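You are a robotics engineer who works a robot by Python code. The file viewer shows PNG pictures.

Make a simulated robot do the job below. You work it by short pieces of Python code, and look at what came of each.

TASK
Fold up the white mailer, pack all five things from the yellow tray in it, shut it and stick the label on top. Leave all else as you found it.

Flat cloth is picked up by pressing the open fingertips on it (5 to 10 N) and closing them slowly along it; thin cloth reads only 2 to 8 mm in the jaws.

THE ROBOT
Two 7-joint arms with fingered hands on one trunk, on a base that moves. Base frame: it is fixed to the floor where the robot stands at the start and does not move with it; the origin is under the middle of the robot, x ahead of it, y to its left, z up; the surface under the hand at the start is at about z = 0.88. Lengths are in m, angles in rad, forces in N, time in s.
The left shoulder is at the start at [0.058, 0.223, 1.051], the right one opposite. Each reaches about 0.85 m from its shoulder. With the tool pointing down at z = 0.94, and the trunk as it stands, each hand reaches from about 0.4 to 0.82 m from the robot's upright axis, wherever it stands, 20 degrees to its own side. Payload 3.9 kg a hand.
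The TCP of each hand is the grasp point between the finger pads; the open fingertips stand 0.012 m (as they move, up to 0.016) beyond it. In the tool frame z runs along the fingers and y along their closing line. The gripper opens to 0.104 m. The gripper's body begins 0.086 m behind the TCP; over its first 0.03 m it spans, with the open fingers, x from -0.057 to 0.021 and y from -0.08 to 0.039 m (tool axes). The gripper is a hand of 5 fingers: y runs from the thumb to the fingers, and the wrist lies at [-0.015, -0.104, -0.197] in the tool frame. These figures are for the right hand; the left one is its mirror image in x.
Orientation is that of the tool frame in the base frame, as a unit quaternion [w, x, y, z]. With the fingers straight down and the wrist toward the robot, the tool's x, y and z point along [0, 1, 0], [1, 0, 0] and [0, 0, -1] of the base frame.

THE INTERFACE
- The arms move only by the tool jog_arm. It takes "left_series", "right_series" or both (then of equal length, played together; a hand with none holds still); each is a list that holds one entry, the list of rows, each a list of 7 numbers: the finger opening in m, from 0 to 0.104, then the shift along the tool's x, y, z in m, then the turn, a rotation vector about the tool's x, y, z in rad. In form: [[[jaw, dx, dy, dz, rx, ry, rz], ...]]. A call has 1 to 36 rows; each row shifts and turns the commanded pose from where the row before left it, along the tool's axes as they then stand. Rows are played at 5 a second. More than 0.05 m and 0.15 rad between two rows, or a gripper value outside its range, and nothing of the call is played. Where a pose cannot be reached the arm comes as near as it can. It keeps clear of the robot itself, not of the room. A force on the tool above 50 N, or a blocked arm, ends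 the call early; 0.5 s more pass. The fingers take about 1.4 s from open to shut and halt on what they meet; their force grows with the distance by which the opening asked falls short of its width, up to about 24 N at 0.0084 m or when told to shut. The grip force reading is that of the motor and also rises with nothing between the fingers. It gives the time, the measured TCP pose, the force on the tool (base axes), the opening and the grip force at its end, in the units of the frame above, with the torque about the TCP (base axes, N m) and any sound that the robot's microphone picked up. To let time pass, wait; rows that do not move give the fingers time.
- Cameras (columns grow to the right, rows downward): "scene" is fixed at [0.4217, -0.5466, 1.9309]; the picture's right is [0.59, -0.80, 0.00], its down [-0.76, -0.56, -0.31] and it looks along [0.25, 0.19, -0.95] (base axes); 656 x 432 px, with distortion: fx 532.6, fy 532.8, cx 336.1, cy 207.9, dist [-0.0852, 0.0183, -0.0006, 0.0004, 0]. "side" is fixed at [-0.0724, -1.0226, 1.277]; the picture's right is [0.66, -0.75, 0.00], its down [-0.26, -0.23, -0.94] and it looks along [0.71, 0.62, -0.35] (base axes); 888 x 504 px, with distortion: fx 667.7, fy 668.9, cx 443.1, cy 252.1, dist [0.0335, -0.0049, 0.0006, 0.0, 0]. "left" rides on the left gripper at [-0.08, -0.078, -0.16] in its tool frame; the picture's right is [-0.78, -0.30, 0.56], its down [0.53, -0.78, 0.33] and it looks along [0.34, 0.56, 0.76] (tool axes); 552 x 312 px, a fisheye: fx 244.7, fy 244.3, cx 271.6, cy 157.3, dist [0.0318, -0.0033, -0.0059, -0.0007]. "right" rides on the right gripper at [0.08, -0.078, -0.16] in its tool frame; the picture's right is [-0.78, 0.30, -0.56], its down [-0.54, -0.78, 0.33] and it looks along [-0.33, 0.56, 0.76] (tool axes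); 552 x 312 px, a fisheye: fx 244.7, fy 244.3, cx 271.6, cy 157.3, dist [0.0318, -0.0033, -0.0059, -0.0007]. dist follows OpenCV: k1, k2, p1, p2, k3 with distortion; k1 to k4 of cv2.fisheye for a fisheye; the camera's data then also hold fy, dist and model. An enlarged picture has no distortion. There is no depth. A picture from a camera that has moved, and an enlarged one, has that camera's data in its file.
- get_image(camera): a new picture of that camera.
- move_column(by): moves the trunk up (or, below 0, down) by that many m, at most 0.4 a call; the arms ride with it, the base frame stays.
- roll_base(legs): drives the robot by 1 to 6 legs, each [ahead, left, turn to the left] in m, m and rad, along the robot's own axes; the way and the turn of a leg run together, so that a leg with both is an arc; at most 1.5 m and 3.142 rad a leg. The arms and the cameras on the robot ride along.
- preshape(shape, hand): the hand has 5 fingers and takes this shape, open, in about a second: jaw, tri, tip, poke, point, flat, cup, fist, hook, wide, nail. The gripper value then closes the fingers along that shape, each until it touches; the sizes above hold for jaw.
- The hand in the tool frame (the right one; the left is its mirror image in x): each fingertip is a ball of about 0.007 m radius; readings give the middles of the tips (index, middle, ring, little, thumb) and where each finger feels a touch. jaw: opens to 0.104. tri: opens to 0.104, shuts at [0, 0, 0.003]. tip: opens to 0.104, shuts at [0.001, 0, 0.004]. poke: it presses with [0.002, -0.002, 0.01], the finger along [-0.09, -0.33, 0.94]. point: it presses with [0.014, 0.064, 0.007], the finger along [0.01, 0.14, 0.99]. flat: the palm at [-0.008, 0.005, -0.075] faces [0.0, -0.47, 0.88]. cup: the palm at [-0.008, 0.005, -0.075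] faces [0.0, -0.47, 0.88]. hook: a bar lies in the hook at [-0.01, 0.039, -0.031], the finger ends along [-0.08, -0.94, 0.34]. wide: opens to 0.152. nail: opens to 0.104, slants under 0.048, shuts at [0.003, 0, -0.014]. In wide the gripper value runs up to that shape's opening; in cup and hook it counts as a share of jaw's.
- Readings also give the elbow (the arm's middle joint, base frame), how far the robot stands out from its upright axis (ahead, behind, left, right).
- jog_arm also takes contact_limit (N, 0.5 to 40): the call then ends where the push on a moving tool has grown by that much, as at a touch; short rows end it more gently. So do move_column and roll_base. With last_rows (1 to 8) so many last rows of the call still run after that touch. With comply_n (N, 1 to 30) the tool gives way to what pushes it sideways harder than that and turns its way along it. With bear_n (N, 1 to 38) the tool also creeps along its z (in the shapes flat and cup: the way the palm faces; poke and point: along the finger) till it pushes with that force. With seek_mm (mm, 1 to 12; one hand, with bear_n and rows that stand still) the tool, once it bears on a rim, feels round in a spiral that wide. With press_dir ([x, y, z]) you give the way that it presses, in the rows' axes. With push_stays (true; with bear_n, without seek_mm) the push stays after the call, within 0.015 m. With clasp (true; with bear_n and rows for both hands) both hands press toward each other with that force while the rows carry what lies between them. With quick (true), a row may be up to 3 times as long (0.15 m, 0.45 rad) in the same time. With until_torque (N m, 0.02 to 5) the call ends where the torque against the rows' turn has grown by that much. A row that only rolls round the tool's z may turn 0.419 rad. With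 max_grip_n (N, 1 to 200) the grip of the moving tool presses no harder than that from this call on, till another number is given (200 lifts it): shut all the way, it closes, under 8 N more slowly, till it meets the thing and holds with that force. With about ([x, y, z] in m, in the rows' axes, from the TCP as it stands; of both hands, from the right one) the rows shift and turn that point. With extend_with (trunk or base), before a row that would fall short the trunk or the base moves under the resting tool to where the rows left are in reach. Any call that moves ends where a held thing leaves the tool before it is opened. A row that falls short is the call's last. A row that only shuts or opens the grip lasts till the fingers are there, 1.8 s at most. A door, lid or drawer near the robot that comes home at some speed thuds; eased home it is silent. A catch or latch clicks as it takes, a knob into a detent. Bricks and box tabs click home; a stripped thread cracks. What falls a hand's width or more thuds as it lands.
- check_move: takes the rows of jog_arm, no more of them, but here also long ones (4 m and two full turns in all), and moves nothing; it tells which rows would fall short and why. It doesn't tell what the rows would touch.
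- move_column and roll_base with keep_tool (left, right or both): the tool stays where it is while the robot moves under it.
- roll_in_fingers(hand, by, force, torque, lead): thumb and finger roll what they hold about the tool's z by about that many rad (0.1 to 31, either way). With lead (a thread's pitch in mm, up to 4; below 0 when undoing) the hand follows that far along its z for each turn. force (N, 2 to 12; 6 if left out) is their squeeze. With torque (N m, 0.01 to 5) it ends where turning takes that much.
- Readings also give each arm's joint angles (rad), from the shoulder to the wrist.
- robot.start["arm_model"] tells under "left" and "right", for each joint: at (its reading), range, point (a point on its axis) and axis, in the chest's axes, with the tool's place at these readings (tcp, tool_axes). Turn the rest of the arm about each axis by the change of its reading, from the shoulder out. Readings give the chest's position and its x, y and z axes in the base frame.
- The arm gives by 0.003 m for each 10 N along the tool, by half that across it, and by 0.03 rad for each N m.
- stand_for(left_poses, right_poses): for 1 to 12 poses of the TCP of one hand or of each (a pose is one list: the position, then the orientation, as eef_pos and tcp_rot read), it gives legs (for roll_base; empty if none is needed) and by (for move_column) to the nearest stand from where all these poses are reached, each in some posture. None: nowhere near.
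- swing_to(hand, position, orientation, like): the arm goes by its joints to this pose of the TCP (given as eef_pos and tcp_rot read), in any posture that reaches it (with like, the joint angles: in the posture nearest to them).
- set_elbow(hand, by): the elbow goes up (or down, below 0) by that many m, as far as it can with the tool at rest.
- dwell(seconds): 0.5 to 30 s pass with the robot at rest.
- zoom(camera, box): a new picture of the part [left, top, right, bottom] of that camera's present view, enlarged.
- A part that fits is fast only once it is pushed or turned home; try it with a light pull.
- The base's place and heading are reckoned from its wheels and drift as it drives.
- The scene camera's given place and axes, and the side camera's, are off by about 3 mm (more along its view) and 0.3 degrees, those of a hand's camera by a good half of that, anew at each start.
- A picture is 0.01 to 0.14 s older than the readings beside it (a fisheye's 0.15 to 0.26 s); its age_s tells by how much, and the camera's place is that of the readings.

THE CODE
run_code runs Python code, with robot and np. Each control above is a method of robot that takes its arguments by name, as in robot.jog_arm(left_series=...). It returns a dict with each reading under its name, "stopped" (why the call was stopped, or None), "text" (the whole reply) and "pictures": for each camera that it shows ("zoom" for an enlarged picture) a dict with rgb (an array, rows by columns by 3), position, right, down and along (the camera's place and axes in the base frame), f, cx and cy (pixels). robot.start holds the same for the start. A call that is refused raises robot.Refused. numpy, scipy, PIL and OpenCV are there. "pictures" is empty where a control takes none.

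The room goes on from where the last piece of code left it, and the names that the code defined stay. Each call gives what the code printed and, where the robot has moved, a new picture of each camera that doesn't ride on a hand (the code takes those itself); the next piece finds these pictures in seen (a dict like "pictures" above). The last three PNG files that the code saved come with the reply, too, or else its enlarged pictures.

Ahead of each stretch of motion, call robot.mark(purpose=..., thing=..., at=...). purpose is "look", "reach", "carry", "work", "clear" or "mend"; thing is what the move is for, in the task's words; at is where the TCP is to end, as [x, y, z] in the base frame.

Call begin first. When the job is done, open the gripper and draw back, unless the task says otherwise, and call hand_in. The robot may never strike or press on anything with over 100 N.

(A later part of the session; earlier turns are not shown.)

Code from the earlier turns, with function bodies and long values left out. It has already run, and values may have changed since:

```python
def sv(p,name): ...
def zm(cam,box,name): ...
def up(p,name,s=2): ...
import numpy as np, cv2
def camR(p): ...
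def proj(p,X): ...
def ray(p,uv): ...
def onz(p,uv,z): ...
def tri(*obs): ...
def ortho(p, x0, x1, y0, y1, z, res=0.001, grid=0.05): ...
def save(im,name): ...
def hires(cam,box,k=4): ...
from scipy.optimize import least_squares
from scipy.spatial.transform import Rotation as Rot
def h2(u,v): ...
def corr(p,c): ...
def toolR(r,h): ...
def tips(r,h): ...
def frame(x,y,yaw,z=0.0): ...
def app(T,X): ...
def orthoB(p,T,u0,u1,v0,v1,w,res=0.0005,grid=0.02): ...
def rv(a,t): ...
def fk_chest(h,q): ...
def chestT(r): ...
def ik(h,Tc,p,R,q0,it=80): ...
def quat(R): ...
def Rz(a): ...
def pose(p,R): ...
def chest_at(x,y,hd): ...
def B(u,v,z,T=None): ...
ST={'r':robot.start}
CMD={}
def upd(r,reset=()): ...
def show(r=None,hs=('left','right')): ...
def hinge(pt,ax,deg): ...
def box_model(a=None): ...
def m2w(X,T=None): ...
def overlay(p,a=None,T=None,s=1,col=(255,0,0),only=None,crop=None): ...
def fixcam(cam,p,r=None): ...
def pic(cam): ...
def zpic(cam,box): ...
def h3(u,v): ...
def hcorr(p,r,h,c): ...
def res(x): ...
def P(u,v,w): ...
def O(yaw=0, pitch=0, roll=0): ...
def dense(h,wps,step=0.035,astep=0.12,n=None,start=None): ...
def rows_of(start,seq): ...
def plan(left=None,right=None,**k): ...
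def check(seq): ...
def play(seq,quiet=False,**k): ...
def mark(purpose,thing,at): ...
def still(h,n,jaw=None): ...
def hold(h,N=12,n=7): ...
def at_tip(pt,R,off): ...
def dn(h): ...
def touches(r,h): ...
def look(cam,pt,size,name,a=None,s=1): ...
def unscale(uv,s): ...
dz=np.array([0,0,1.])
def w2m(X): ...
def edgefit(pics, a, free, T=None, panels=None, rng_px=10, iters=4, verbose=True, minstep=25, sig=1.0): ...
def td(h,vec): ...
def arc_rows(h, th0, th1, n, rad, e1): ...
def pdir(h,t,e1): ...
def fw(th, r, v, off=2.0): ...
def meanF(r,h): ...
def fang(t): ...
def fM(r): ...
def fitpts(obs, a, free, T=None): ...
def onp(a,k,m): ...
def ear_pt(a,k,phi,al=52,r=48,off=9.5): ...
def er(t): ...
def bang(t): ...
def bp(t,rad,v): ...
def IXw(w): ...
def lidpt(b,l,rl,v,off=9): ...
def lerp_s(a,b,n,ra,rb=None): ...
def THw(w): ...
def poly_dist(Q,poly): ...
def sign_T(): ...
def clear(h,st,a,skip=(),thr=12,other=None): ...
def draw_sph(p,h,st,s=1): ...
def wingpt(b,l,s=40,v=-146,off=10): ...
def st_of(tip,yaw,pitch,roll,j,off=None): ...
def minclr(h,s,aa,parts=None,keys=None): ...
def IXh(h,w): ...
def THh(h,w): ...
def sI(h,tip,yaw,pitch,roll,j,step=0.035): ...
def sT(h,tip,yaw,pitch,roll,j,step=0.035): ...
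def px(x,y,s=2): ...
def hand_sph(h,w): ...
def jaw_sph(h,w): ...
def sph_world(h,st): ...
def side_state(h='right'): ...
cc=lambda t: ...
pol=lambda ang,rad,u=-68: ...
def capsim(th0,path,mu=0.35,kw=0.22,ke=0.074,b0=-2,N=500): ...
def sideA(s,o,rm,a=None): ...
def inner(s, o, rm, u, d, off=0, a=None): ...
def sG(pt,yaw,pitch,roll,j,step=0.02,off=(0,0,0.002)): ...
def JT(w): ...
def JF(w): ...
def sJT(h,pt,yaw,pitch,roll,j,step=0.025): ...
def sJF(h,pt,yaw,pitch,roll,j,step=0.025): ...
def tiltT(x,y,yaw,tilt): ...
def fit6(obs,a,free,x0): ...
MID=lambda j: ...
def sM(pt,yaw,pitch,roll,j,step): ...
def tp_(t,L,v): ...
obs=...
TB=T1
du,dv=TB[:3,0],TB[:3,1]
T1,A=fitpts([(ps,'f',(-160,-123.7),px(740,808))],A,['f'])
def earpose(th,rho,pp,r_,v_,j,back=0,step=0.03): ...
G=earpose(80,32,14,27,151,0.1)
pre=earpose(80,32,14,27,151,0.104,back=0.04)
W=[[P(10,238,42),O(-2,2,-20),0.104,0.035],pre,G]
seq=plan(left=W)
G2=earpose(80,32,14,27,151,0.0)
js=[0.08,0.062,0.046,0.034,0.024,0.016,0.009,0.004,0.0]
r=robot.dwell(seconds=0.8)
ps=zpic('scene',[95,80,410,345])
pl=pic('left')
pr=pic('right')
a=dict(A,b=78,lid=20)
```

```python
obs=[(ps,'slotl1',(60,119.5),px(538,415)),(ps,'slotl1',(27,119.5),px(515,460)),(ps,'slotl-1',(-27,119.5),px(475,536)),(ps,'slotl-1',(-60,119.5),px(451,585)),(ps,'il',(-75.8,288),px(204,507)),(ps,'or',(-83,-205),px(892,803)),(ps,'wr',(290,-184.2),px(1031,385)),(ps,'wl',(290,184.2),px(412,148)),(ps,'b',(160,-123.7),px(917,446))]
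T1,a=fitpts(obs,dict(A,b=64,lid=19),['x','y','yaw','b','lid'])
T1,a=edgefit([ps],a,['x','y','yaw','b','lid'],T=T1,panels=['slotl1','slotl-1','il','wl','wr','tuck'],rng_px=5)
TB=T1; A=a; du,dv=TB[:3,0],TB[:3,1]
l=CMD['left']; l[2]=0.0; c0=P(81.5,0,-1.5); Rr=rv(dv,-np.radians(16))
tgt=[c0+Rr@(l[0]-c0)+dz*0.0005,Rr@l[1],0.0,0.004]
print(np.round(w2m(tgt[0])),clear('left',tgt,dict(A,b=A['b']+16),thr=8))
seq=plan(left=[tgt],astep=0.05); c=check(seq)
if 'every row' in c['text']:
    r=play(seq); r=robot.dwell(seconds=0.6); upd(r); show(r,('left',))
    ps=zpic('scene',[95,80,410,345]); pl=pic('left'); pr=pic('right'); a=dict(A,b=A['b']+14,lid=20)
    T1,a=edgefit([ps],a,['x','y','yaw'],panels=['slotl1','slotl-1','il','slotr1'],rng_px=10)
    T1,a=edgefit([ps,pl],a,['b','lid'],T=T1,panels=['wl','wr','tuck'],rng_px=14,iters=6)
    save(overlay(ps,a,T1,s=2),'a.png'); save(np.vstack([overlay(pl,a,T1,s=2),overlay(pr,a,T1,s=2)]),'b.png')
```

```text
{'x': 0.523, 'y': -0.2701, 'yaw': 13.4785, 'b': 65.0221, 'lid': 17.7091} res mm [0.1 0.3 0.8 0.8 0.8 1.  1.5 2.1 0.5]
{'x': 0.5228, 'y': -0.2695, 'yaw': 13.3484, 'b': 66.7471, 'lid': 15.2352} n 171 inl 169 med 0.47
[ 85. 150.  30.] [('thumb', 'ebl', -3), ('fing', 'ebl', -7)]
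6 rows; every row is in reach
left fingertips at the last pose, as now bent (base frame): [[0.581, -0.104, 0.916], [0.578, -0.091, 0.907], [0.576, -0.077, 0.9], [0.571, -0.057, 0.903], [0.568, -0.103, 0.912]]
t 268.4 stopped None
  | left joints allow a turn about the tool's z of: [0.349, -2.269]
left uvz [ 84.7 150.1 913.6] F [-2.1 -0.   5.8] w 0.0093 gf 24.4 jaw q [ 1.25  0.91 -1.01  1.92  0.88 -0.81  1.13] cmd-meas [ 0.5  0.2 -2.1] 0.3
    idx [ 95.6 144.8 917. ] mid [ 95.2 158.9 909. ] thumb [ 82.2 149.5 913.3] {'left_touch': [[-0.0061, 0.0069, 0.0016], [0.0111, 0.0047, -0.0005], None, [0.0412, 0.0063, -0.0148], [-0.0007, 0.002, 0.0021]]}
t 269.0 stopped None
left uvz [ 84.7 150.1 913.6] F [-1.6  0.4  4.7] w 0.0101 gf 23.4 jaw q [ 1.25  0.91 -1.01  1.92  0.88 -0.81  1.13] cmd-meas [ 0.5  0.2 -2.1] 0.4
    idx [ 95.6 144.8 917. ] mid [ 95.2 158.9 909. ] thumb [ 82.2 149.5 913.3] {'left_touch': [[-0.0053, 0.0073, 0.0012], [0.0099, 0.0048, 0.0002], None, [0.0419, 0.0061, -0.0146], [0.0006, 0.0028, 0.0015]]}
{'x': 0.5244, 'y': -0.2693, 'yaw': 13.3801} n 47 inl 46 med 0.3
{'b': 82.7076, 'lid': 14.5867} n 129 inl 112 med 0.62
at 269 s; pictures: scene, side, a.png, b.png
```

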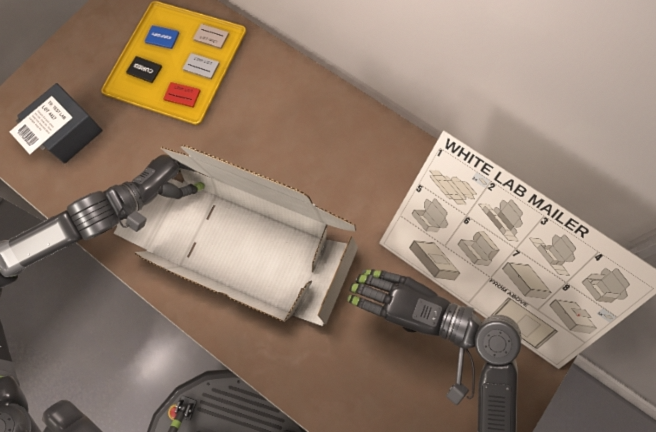

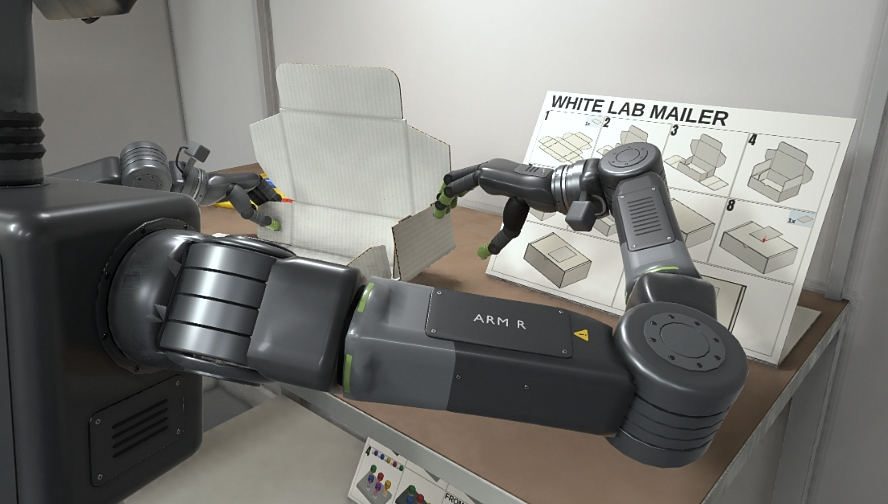

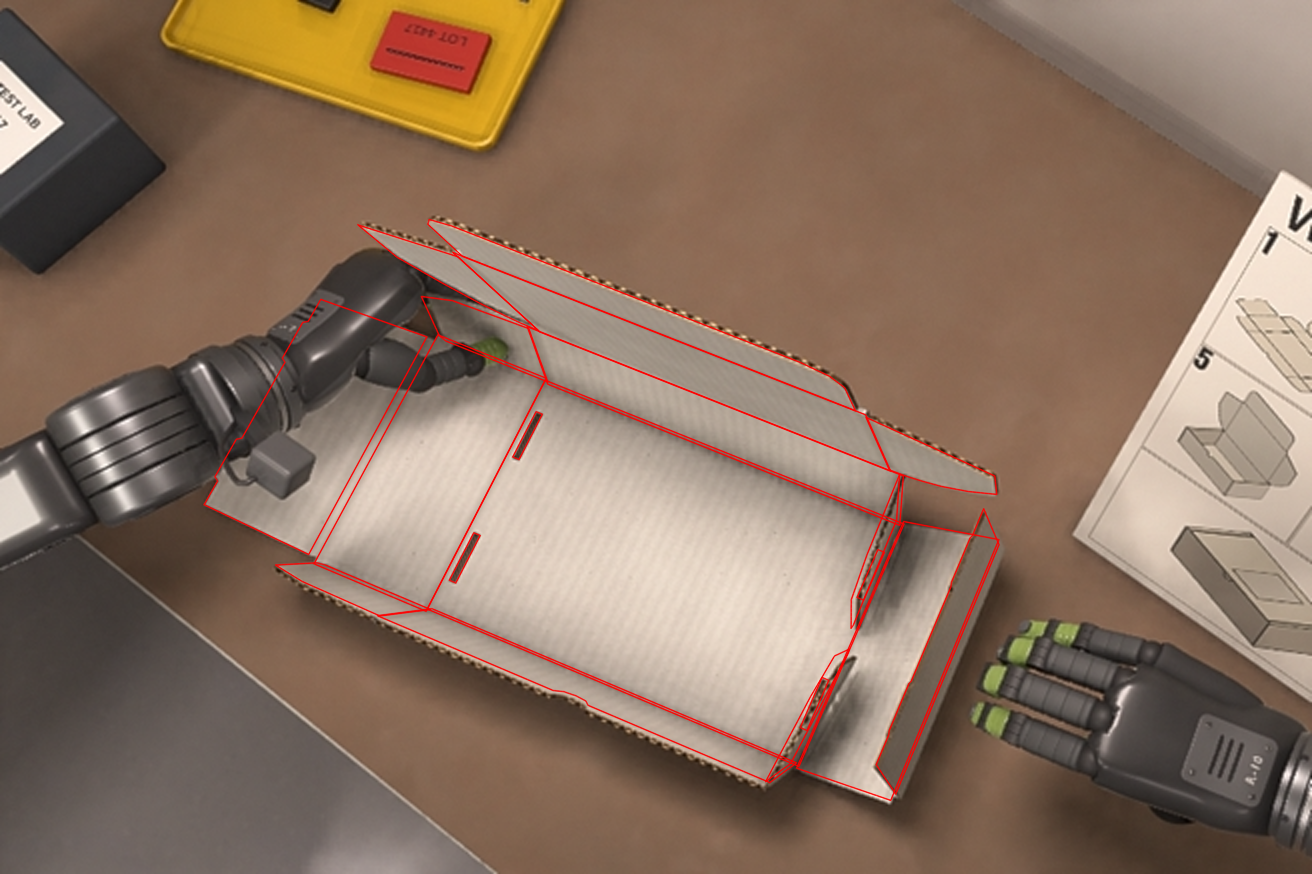

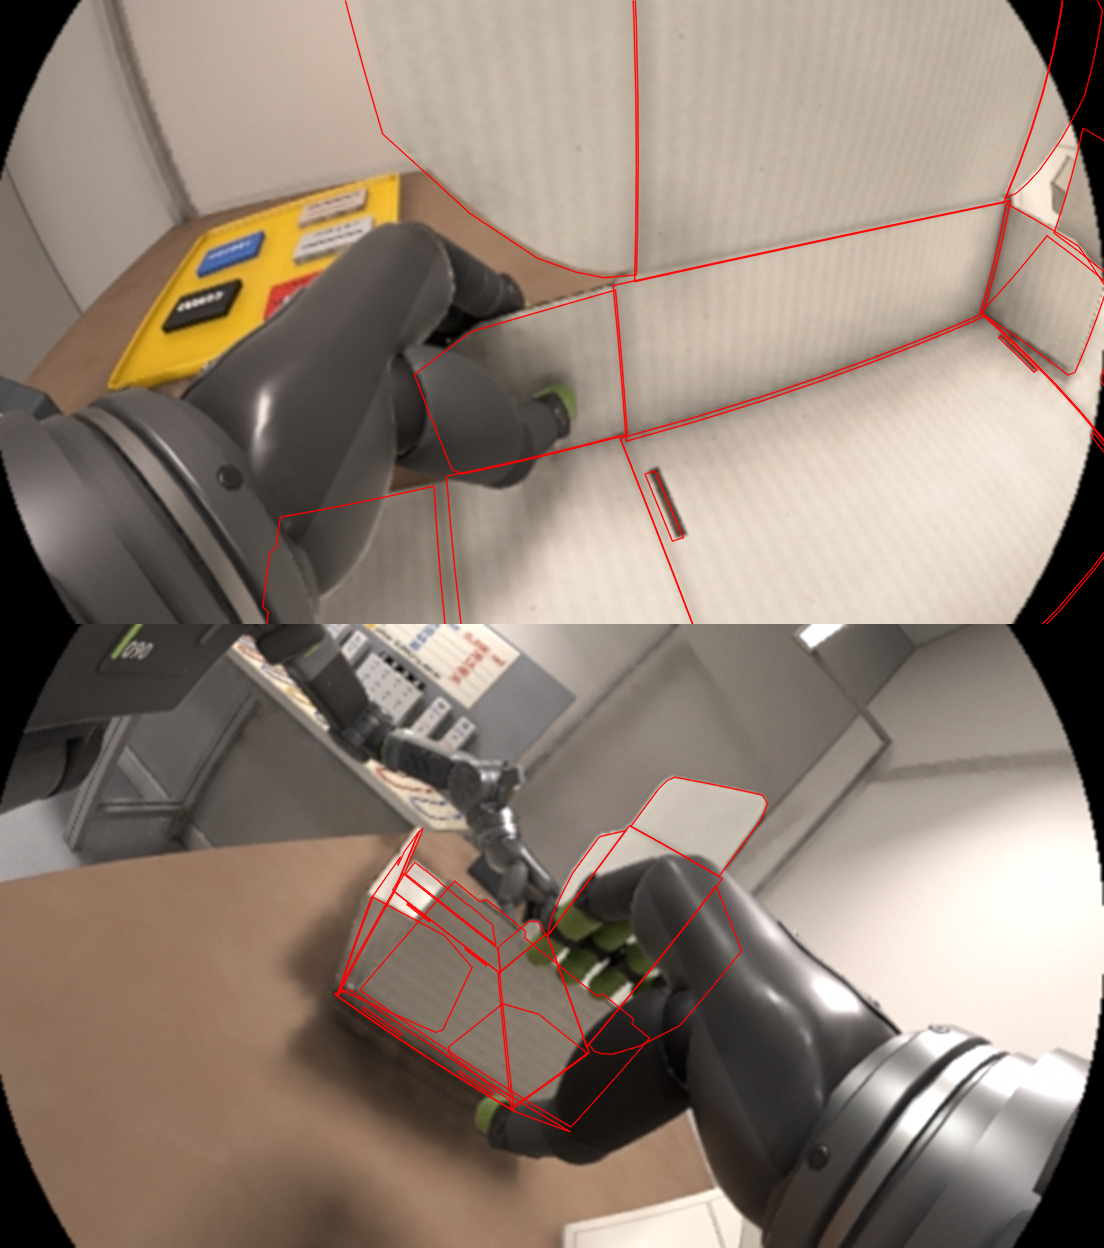

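```python
TB=T1; A=a; du,dv=TB[:3,0],TB[:3,1]; A['f']=72
def outer(s,o,u,r_,off): return onp(sideA(s,o,0),'o'+s,(u,(126+r_)*(1 if s=='l' else -1),-1.5-off))
def rollpose(h,o,rm,d,r_,u=-15,offF=8.8,offT=8.8,pitch=None,D=None,roll=-3,yaw=None,step=0.012):
    s=h[0]; sg=1 if h=='right' else -1
    F=w2m(inner(s,o,rm,u,d,offF)); Tt=w2m(outer(s,o,u,r_,offT)); e=F-Tt
    p=np.degrees(np.arctan2(e[2],sg*e[1])) if pitch is None else pitch; Dd=np.hypot(e[1],e[2]) if D is None else D
    j=max(0,(Dd-14.7)/1000); w=sJF(h,P(*F),sg*(yaw or 90),p,sg*roll,j,step); return w
upd(ST['r'],['right']); CMD['right'][2]=0.06
K=[((37,61),rollpose('right',37,61,54,60,offF=14,pitch=46,D=72,step=0.02)),((47,78),rollpose('right',47,78,55,60,pitch=48,D=72)),((56,92),rollpose('right',56,92,56,62,pitch=49,D=73)),
   ((70,82),rollpose('right',70,82,56,62)),((88,66),rollpose('right',88,66,56,60)),((90,90),rollpose('right',90,90,56,52,step=0.008))]
K2=[((90,rm),rollpose('right',90,rm,56,r_,step=0.008)) for rm,r_ in [(115,43),(140,34),(160,28),(174,25)]]
for (o,rm),w_ in K+K2:
    R=TB[:3,:3].T@w_[1]; print(o,rm,np.round(w2m(w_[0])),'p',round(np.degrees(np.arcsin(R[2,1]))),round(w_[2],3),clear('right',w_,sideA('r',o,rm),thr=8))
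c=check(plan(right=[k[1] for k in K+K2]))
```

```text
37 61 [ -18. -225.   84.] p 46 0.057 [('fing', 'ir', 5)]
47 78 [ -18. -182.   88.] p 48 0.057 [('fing', 'ir', 0)]
56 92 [ -18. -152.   82.] p 49 0.058 [('thumb', 'or', 0), ('fing', 'ir', 0)]
70 82 [ -18. -133.   85.] p 49 0.063 [('thumb', 'or', 0), ('fing', 'ir', 0)]
88 66 [ -18. -110.   89.] p 44 0.066 [('thumb', 'efr', -3), ('thumb', 'or', 0), ('fing', 'ir', 0)]
90 90 [ -18. -102.   73.] p 30 0.065 [('thumb', 'efr', -5), ('thumb', 'or', 0), ('fing', 'ir', 0)]
90 115 [ -18. -101.   56.] p 19 0.058 [('thumb', 'efr', -5), ('thumb', 'or', 0), ('fing', 'ir', 0)]
90 140 [ -18. -106.   41.] p 9 0.044 [('thumb', 'efr', -4), ('thumb', 'or', 0), ('blob', 'efr', 8), ('fing', 'ir', 0)]
90 160 [ -18. -113.   31.] p 3 0.028 [('thumb', 'efr', -4), ('thumb', 'or', 0), ('blob', 'efr', 4), ('fing', 'ir', 0)]
90 174 [ -18. -120.   26.] p -2 0.015 [('thumb', 'efr', -4), ('thumb', 'or', 0), ('blob', 'efr', 2), ('blob', 'or', 7), ('fing', 'ir', 0)]
21 rows; every row is in reach
right fingertips at the last pose, as now bent (base frame): [[0.521, -0.355, 0.904], [0.537, -0.351, 0.905], [0.554, -0.347, 0.909], [0.566, -0.341, 0.922], [0.544, -0.427, 0.908]]
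at 269 s; pictures: scene, side
```

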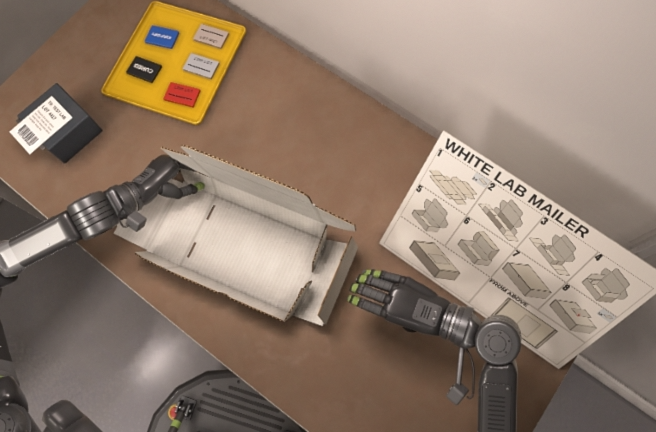

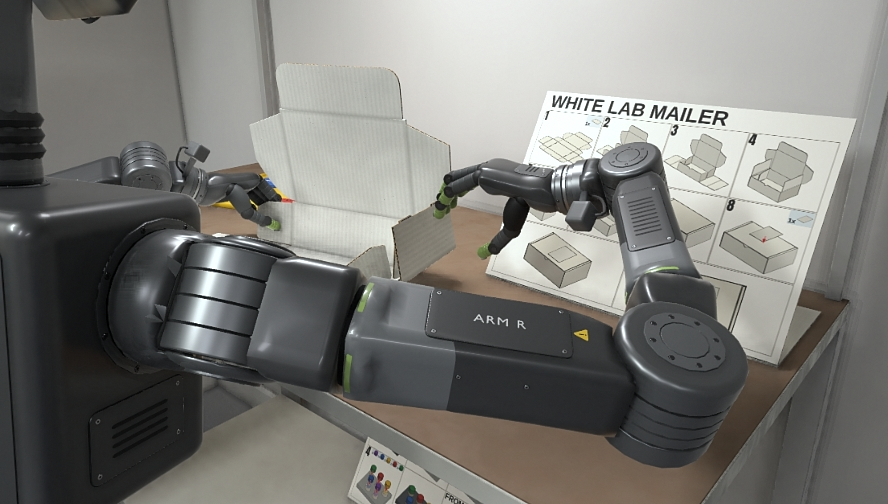

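```python
seq=plan(right=[k[1] for k in K[:5]])
mark('work','white mailer: roll the right side wall over its ears',K[4][1][0])
r=play(seq); r=robot.dwell(seconds=0.5); upd(r); show(r); print(touches(r,'right'))
def views(a,box=[95,80,410,345]):
    global ps,pl,pr
    ps=zpic('scene',box); pl=pic('left'); pr=pic('right')
    save(overlay(ps,a,s=2),'a.png'); save(np.vstack([overlay(pl,a,s=2),overlay(pr,a,s=2)]),'b.png')
views(sideA('r',88,66))
look('left',P(20,-115,60),55,'c.png')
```

```text
t 272.4 stopped stopped in row 11 (right hand): the arm was blocked; the commanded pose is now the measured one
  | right joints allow a turn about the tool's z of: [0.698, -2.443]
  | the right forearm leant on something, up to 51 N
  | hardest press of base, trunk or arm so far: 50 N
  | stops so far: 1
  | stopped in row 11 (right hand): the arm was blocked; the commanded pose is now the measured one
right uvz [ -16.2 -149.9  966.4] F [-0.1 -0.5  0.4] w 0.0633 gf 0.1 jaw q [ 0.94  1.09 -0.64  1.81  2.57 -0.96 -1.24] cmd-meas [0. 0. 0.] 0.0
    idx [ -22.2 -119.6  993.4] mid [  -5.3 -121.2  992.8] thumb [ -16.2 -174.   934.5] {'right_touch': [None, [-0.007, 0.0383, 0.0123], None, None, None]}
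t 272.9 stopped None
  | hardest press of base, trunk or arm so far: 50 N
  | stops so far: 1
left uvz [ 82.3 150.9 916. ] F [-1.1  1.2  4. ] w 0.0079 gf 24.4 jaw q [ 1.25  0.91 -1.01  1.93  0.88 -0.81  1.13] cmd-meas [ 1.4 -0.6 -4.5] 0.4
    idx [ 92.1 146.  918.8] mid [ 92.2 158.3 911.8] thumb [ 79.8 149.5 915.1] {'left_touch': [[-0.005, 0.0057, 0.0017], [0.0091, 0.0044, 0.0002], None, [0.0411, 0.0031, -0.014], [0.0, 0.001, 0.0023]]}
right uvz [ -16.5 -150.1  966.4] F [ 0.8 -0.5  0.8] w 0.0634 gf 0.1 jaw q [ 0.94  1.09 -0.64  1.81  2.57 -0.96 -1.24] cmd-meas [0.3 0.2 0. ] 0.2
    idx [ -22.4 -119.8  993.4] mid [  -6.4 -121.3  993.4] thumb [ -16.5 -174.3  934.6] {'right_touch': [None, [-0.0061, 0.0393, 0.0119], None, None, None]}
{'mid': [-9.6, -115.5, 106.2]}
at 273 s; hardest press of base, trunk or arm so far: 50 N; pictures: scene, side, a.png, b.png, c.png
```

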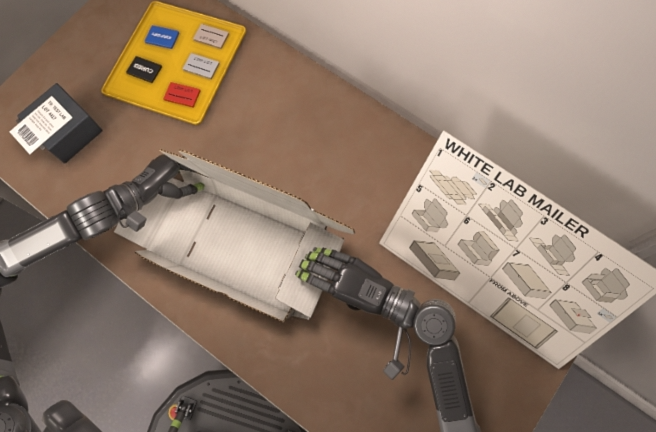

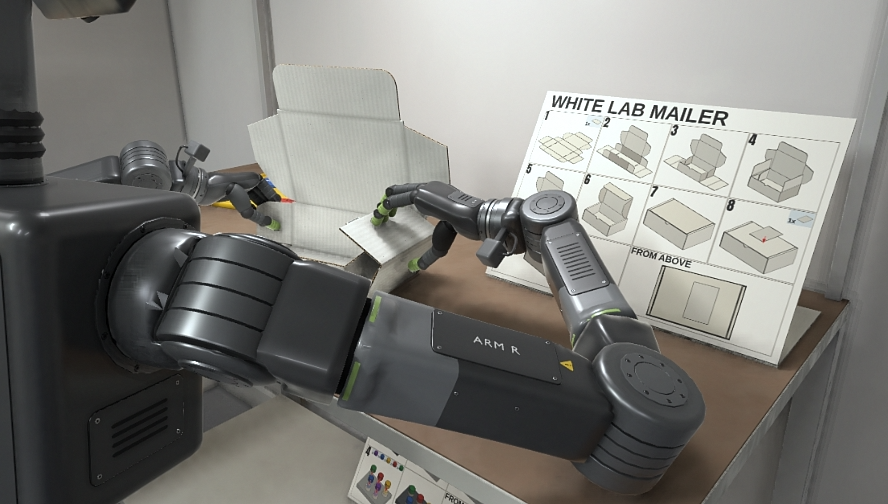

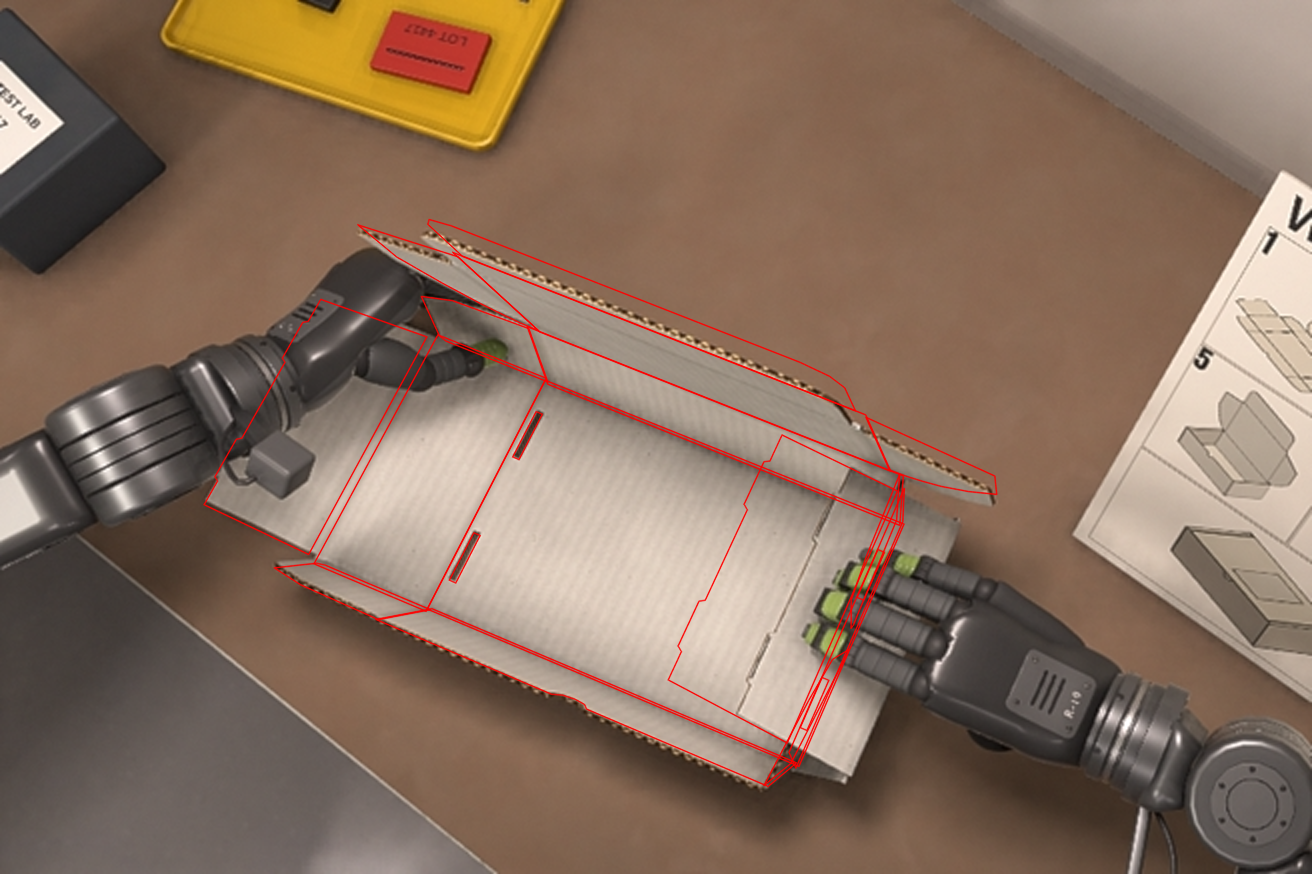

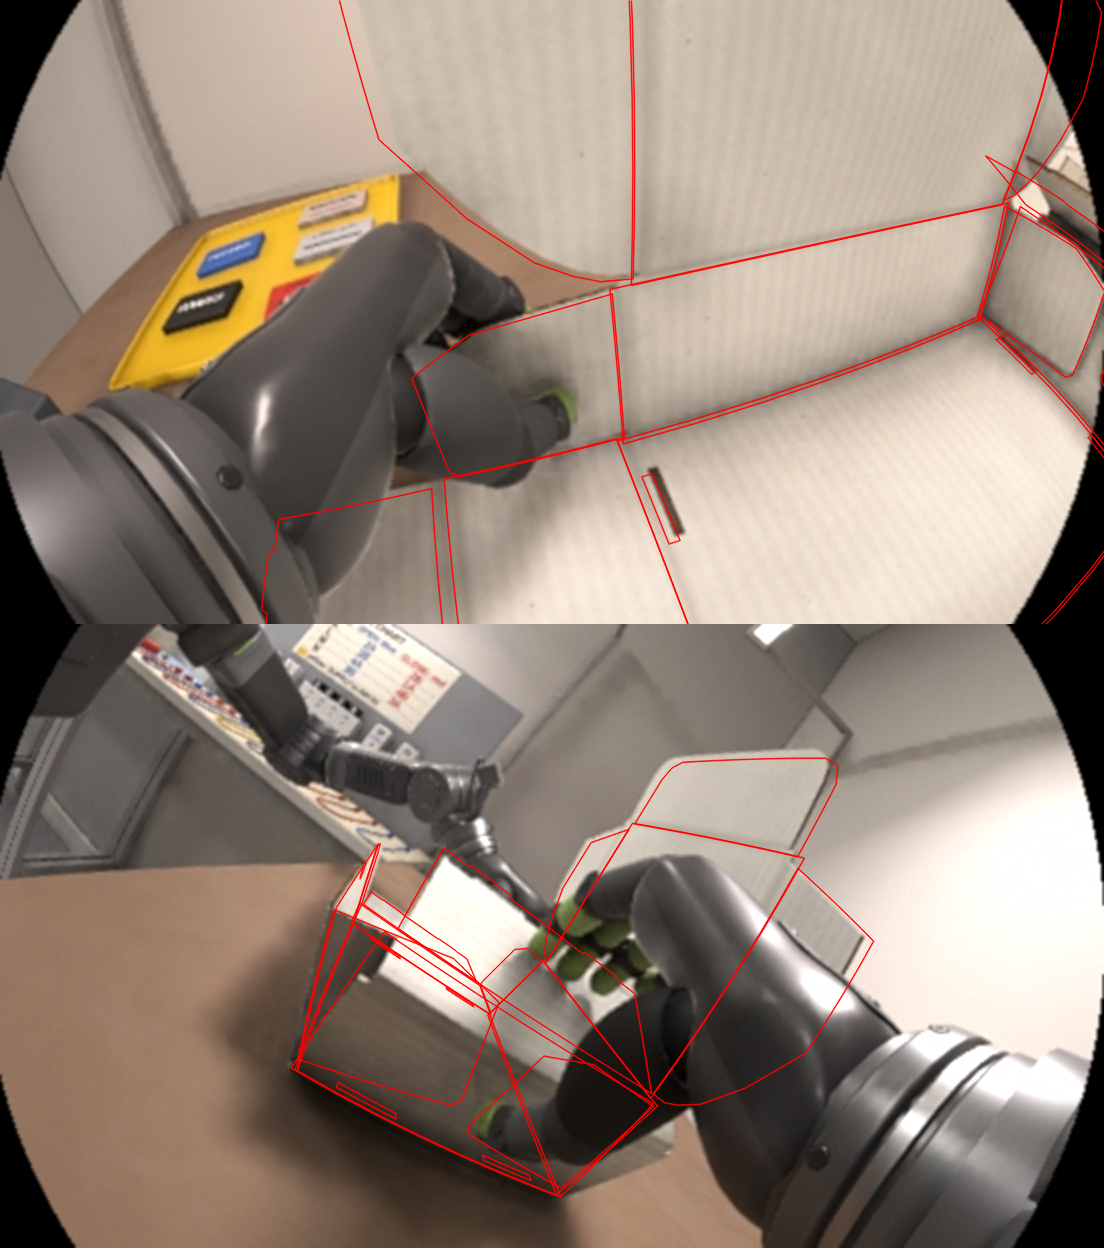

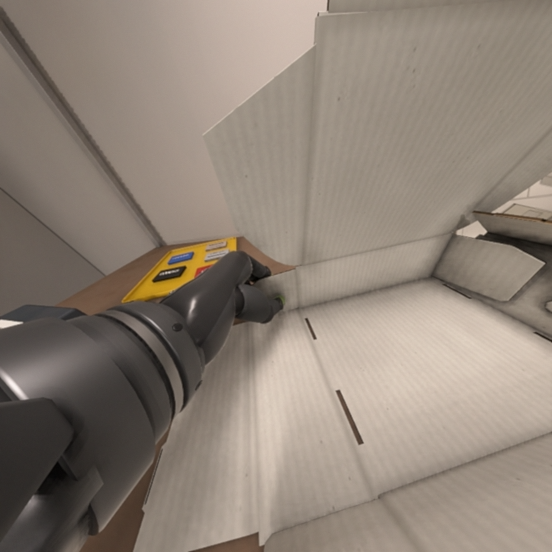

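```python
print(r['right_elbow'],r['left_elbow'])
mark('mend','right elbow off the table',CMD['right'][0])
r=robot.set_elbow(hand='right',by=0.13); upd(r); show(r,('right',)); print(r['right_elbow'])
```

```text
[0.389, -0.8396, 0.9502] [0.1346, 0.1095, 0.963]
t 274.2 stopped None
  | right hand out of reach, approached as far as the arm can: row 1
  | hardest press of base, trunk or arm so far: 50 N
  | stops so far: 1
right uvz [ -15.7 -150.4  966.6] F [ 0.  -0.8  1.2] w 0.0633 gf 0.1 jaw q [ 1.29  1.21 -1.13  1.81  2.85 -0.87 -1.47] cmd-meas [-0.5  0.5 -0.2] 0.2
    idx [ -21.7 -120.   993.6] mid [  -4.1 -121.4  993.4] thumb [ -15.8 -174.6  934.8] {'right_touch': [None, [-0.0075, 0.0394, 0.0117], None, None, None]}
[0.3918, -0.8539, 1.0055]
at 274 s; hardest press of base, trunk or arm so far: 50 N; pictures: scene, side
```

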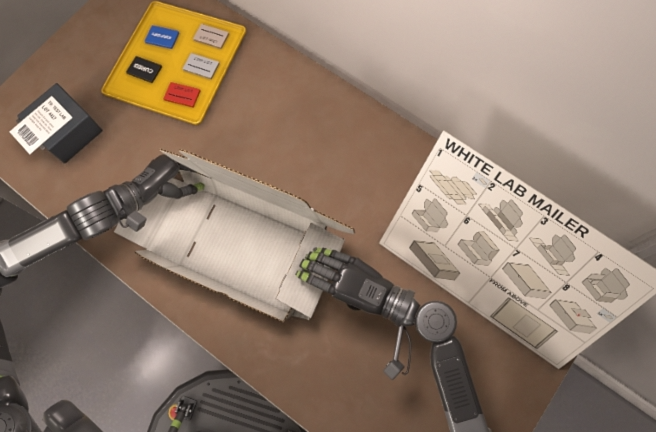

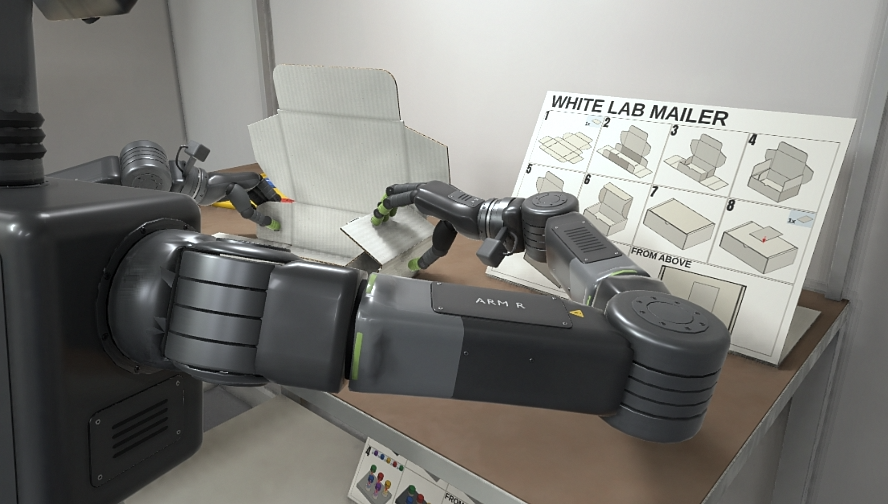

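```python
def ikE(h,p,R,ez,q0=None,Tc=None):
    Tc=chestT(ST['r']) if Tc is None else Tc; q0=np.array(ST['r'][h+'_joint angles']) if q0 is None else q0
    def rs(q):
        Pp,Q,pts,axs=fk_chest(h,q)
        return np.r_[app(Tc,Pp)-p,0.3*Rot.from_matrix(R@(Tc[:3,:3]@Q).T).as_rotvec(),0.3*(app(Tc,pts[3])[2]-ez)]
    so=least_squares(rs,q0); return so.x,np.linalg.norm(so.fun),app(Tc,fk_chest(h,so.x)[2][3])
r=ST['r']; print(app(chestT(r),fk_chest('right',r['right_joint angles'])[2][3]),r['right_elbow'],r['trunk travel left (down, up)'])
for yw,ro in [(90,-3),(84,-10),(80,-12)]:
  for o,rm,d,r_ in [(62,92,56,68),(75,84,56,70),(88,72,56,70),(90,90,56,56),(90,115,56,43),(90,140,56,34),(90,174,56,25)]:
    w_=rollpose('right',o,rm,d,r_,yaw=yw,roll=ro); R=TB[:3,:3].T@w_[1]
    print(yw,ro,o,rm,'p',round(np.degrees(np.arcsin(R[2,1]))),[np.round(ikE('right',w_[0],w_[1],ez)[0][[2,4,5]],2).tolist() for ez in (0.97,1.0,1.03)])
```

```text
[ 0.39063328 -0.8527166   1.00509297] [0.3918, -0.8539, 1.0055] [-0.177, 0.214]
90 -3 62 92 p 45 [[-0.8, 2.58, -0.92], [-1.07, 2.73, -0.87], [-1.39, 2.89, -0.84]]
90 -3 75 84 p 37 [[-0.78, 2.32, -0.97], [-1.01, 2.46, -0.9], [-1.29, 2.6, -0.84]]
90 -3 88 72 p 34 [[-0.79, 2.2, -0.99], [-1.01, 2.33, -0.91], [-1.26, 2.47, -0.83]]
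90 -3 90 90 p 27 [[-0.81, 2.06, -1.05], [-1.02, 2.18, -0.96], [-1.25, 2.3, -0.88]]
90 -3 90 115 p 19 [[-0.83, 1.92, -1.16], [-1.03, 2.01, -1.06], [-1.25, 2.11, -0.97]]
90 -3 90 140 p 9 [[-0.84, 1.78, -1.31], [-1.03, 1.87, -1.2], [-1.23, 1.95, -1.1]]
90 -3 90 174 p -2 [[-0.85, 1.65, -1.49], [-1.02, 1.73, -1.38], [-1.21, 1.81, -1.27]]
84 -10 62 92 p 45 [[-0.65, 2.44, -0.65], [-0.93, 2.62, -0.59], [-1.32, 2.83, -0.55]]
84 -10 75 84 p 37 [[-0.69, 2.12, -0.74], [-0.93, 2.25, -0.66], [-1.24, 2.4, -0.58]]
84 -10 88 72 p 34 [[-0.73, 1.97, -0.79], [-0.95, 2.08, -0.69], [-1.22, 2.21, -0.6]]
84 -10 90 90 p 27 [[-0.77, 1.83, -0.88], [-0.98, 1.92, -0.78], [-1.23, 2.02, -0.68]]
84 -10 90 115 p 19 [[-0.81, 1.7, -1.03], [-1.01, 1.77, -0.92], [-1.23, 1.85, -0.82]]
84 -10 90 140 p 9 [[-0.83, 1.6, -1.2], [-1.02, 1.66, -1.09], [-1.22, 1.73, -0.99]]
84 -10 90 174 p -2 [[-0.85, 1.51, -1.42], [-1.02, 1.57, -1.3], [-1.21, 1.63, -1.2]]
80 -12 62 92 p 45 [[-0.57, 2.32, -0.53], [-0.84, 2.51, -0.46], [-1.27, 2.76, -0.41]]
80 -12 75 84 p 37 [[-0.64, 1.95, -0.65], [-0.88, 2.07, -0.56], [-1.21, 2.22, -0.47]]
80 -12 88 72 p 34 [[-0.7, 1.8, -0.72], [-0.93, 1.89, -0.62], [-1.21, 1.99, -0.52]]
80 -12 90 90 p 27 [[-0.76, 1.67, -0.83], [-0.97, 1.74, -0.73], [-1.22, 1.81, -0.62]]
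80 -12 90 115 p 19 [[-0.81, 1.57, -0.99], [-1.0, 1.62, -0.88], [-1.23, 1.68, -0.78]]
80 -12 90 140 p 9 [[-0.84, 1.49, -1.18], [-1.02, 1.55, -1.07], [-1.22, 1.6, -0.96]]
80 -12 90 174 p -2 [[-0.86, 1.43, -1.4], [-1.02, 1.49, -1.29], [-1.21, 1.54, -1.19]]
at 274 s; hardest press of base, trunk or arm so far: 50 N; pictures: none, as the robot has not moved
```

```python
upd(ST['r'],['right']); CMD['right'][2]=0.06
K=[rollpose('right',70,90,56,69,yaw=87,roll=-7),rollpose('right',82,80,56,69,yaw=88,roll=-6),rollpose('right',89,78,56,64,yaw=89,roll=-4,step=0.008),rollpose('right',90,92,56,56,yaw=90,roll=-3,step=0.008)]
seq=plan(right=K); c=check(seq)
if 'every row' in c['text']:
    mark('work','white mailer: roll the right side wall over its ears',K[-1][0])
    r=play(seq); print(r['right_elbow']); r=robot.dwell(seconds=0.5); upd(r); show(r); print(touches(r,'right'))
    views(sideA('r',90,92))
    save(cv2.resize(zpic('side',[300,180,480,300])['rgb'],None,fx=1,fy=1),'c.png')
```

```text
6 rows; every row is in reach
right fingertips at the last pose, as now bent (base frame): [[0.515, -0.337, 0.969], [0.532, -0.334, 0.97], [0.548, -0.331, 0.974], [0.563, -0.332, 0.987], [0.538, -0.406, 0.936]]
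t 275.9 stopped None
  | right joints allow a turn about the tool's z of: [4.014, -2.618]
  | hardest press of base, trunk or arm so far: 50 N
  | stops so far: 1
right uvz [ -17.2 -100.8  957.4] F [-0.7  0.3  2.8] w 0.0638 gf 0.0 jaw q [ 1.6   1.05 -1.28  1.88  2.28 -0.88 -0.87] cmd-meas [-1.  -0.4 -0.9] 0.7
    idx [-22.5 -64.6 970.3] mid [ -6.  -64.3 972.4] thumb [ -17.1 -135.2  937. ] {'right_touch': [[0.0063, 0.0359, 0.0093], [-0.0073, 0.0394, 0.0114], None, None, None]}
[0.4356, -0.8101, 1.0318]
t 276.5 stopped None
  | hardest press of base, trunk or arm so far: 50 N
  | stops so far: 1
left uvz [ 82.2 150.7 916. ] F [-0.   0.4  4.1] w 0.0077 gf 24.0 jaw q [ 1.25  0.91 -1.    1.93  0.88 -0.81  1.13] cmd-meas [ 1.4 -0.4 -4.5] 0.6
    idx [ 92.  145.8 918.8] mid [ 92.2 158.1 911.7] thumb [ 79.8 149.3 915.1] {'left_touch': [[-0.0063, 0.0056, 0.0008], [0.0086, 0.004, 0.0001], None, None, [0.0002, 0.0014, 0.0018]]}
right uvz [ -18.5 -101.2  956.9] F [0.3 0.8 3.2] w 0.062 gf 0.0 jaw q [ 1.6   1.05 -1.28  1.88  2.28 -0.88 -0.87] cmd-meas [ 0.3 -0.  -0.4] 0.7
    idx [-24.1 -65.2 970.8] mid [ -7.3 -64.3 971. ] thumb [ -18.4 -135.6  936.5] {'right_touch': [[0.0059, 0.0343, 0.0092], [-0.0074, 0.0394, 0.0132], None, None, None]}
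{'idx': [-24.1, -66.3, 81.7], 'mid': [-10.7, -60.2, 81.0]}
at 276 s; hardest press of base, trunk or arm so far: 50 N; pictures: scene, side, a.png, b.png, c.png
```

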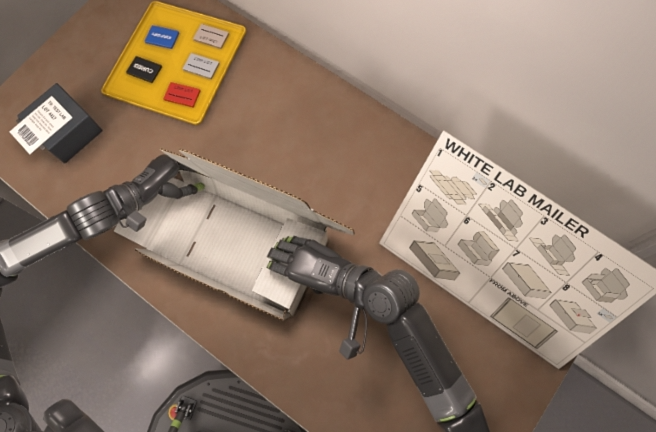

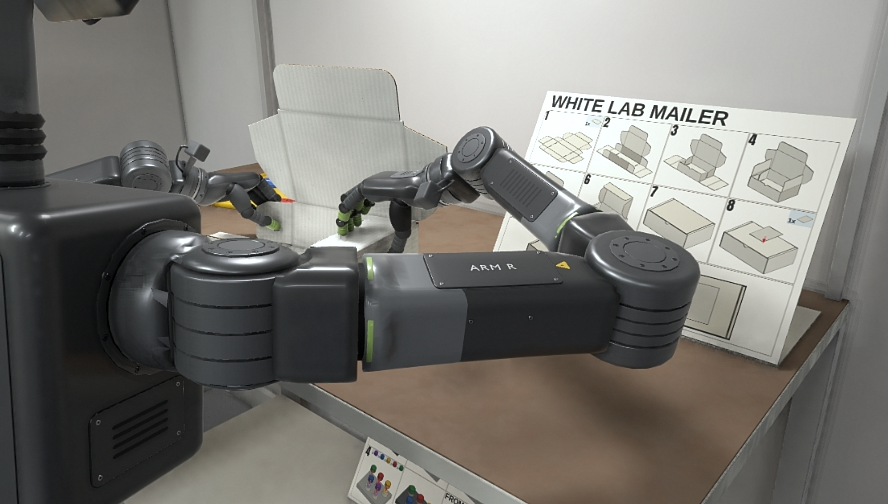

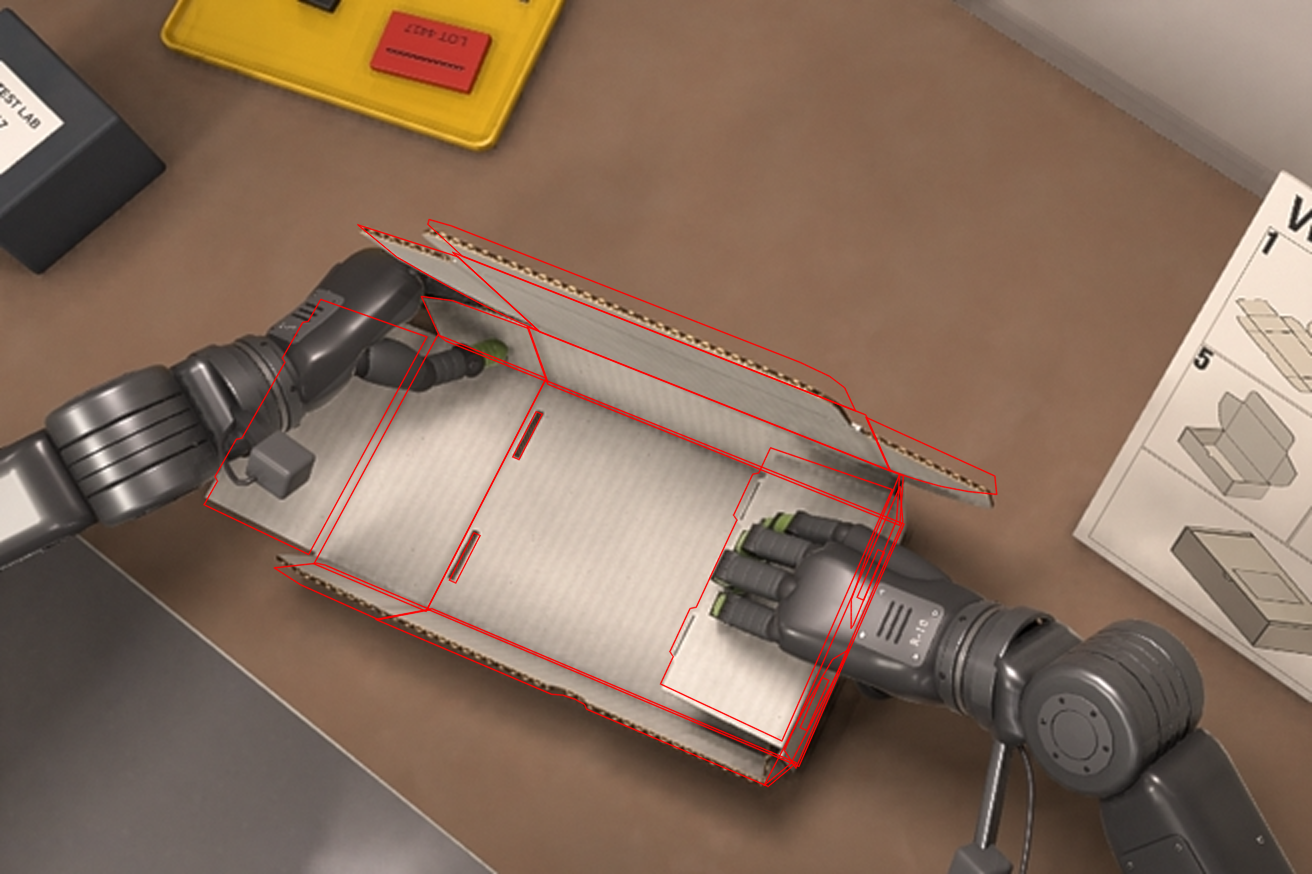

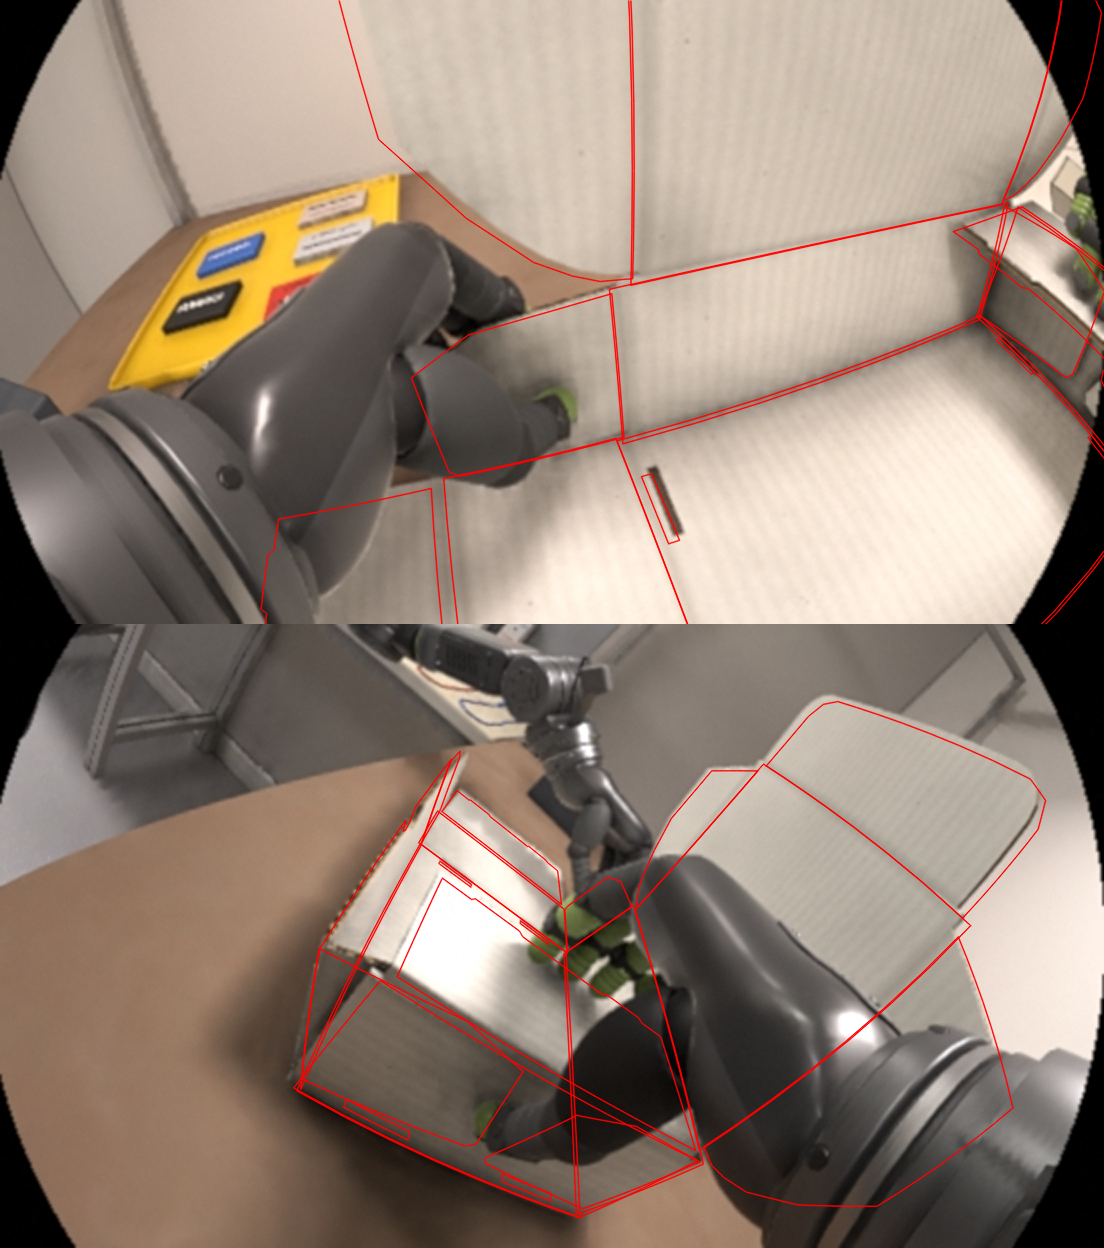

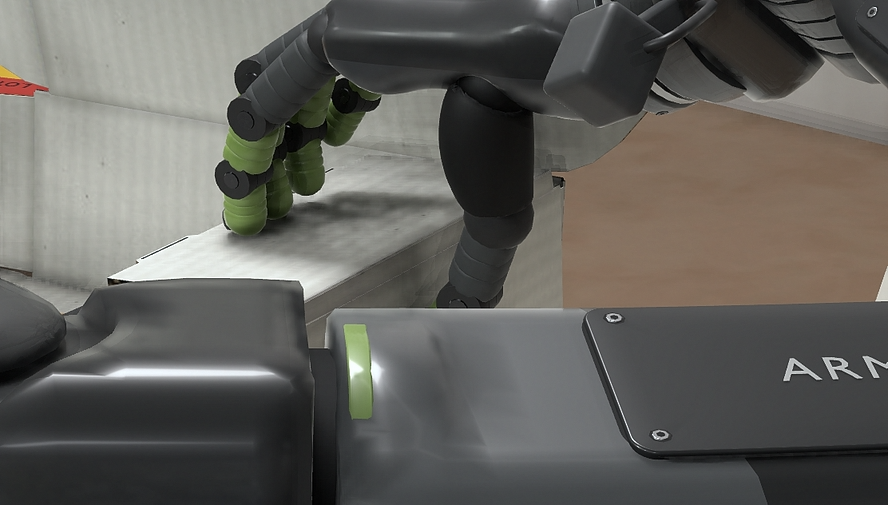

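```python
p1=look('right',P(-85,-115,60),45,'a.png'); p2=zpic('left',[440,70,552,240]); save(p2['rgb'],'b.png'); p3=look('scene',P(-85,-110,70),28,'c.png')
```

```text
at 276 s; hardest press of base, trunk or arm so far: 50 N; pictures: a.png, b.png, c.png
```

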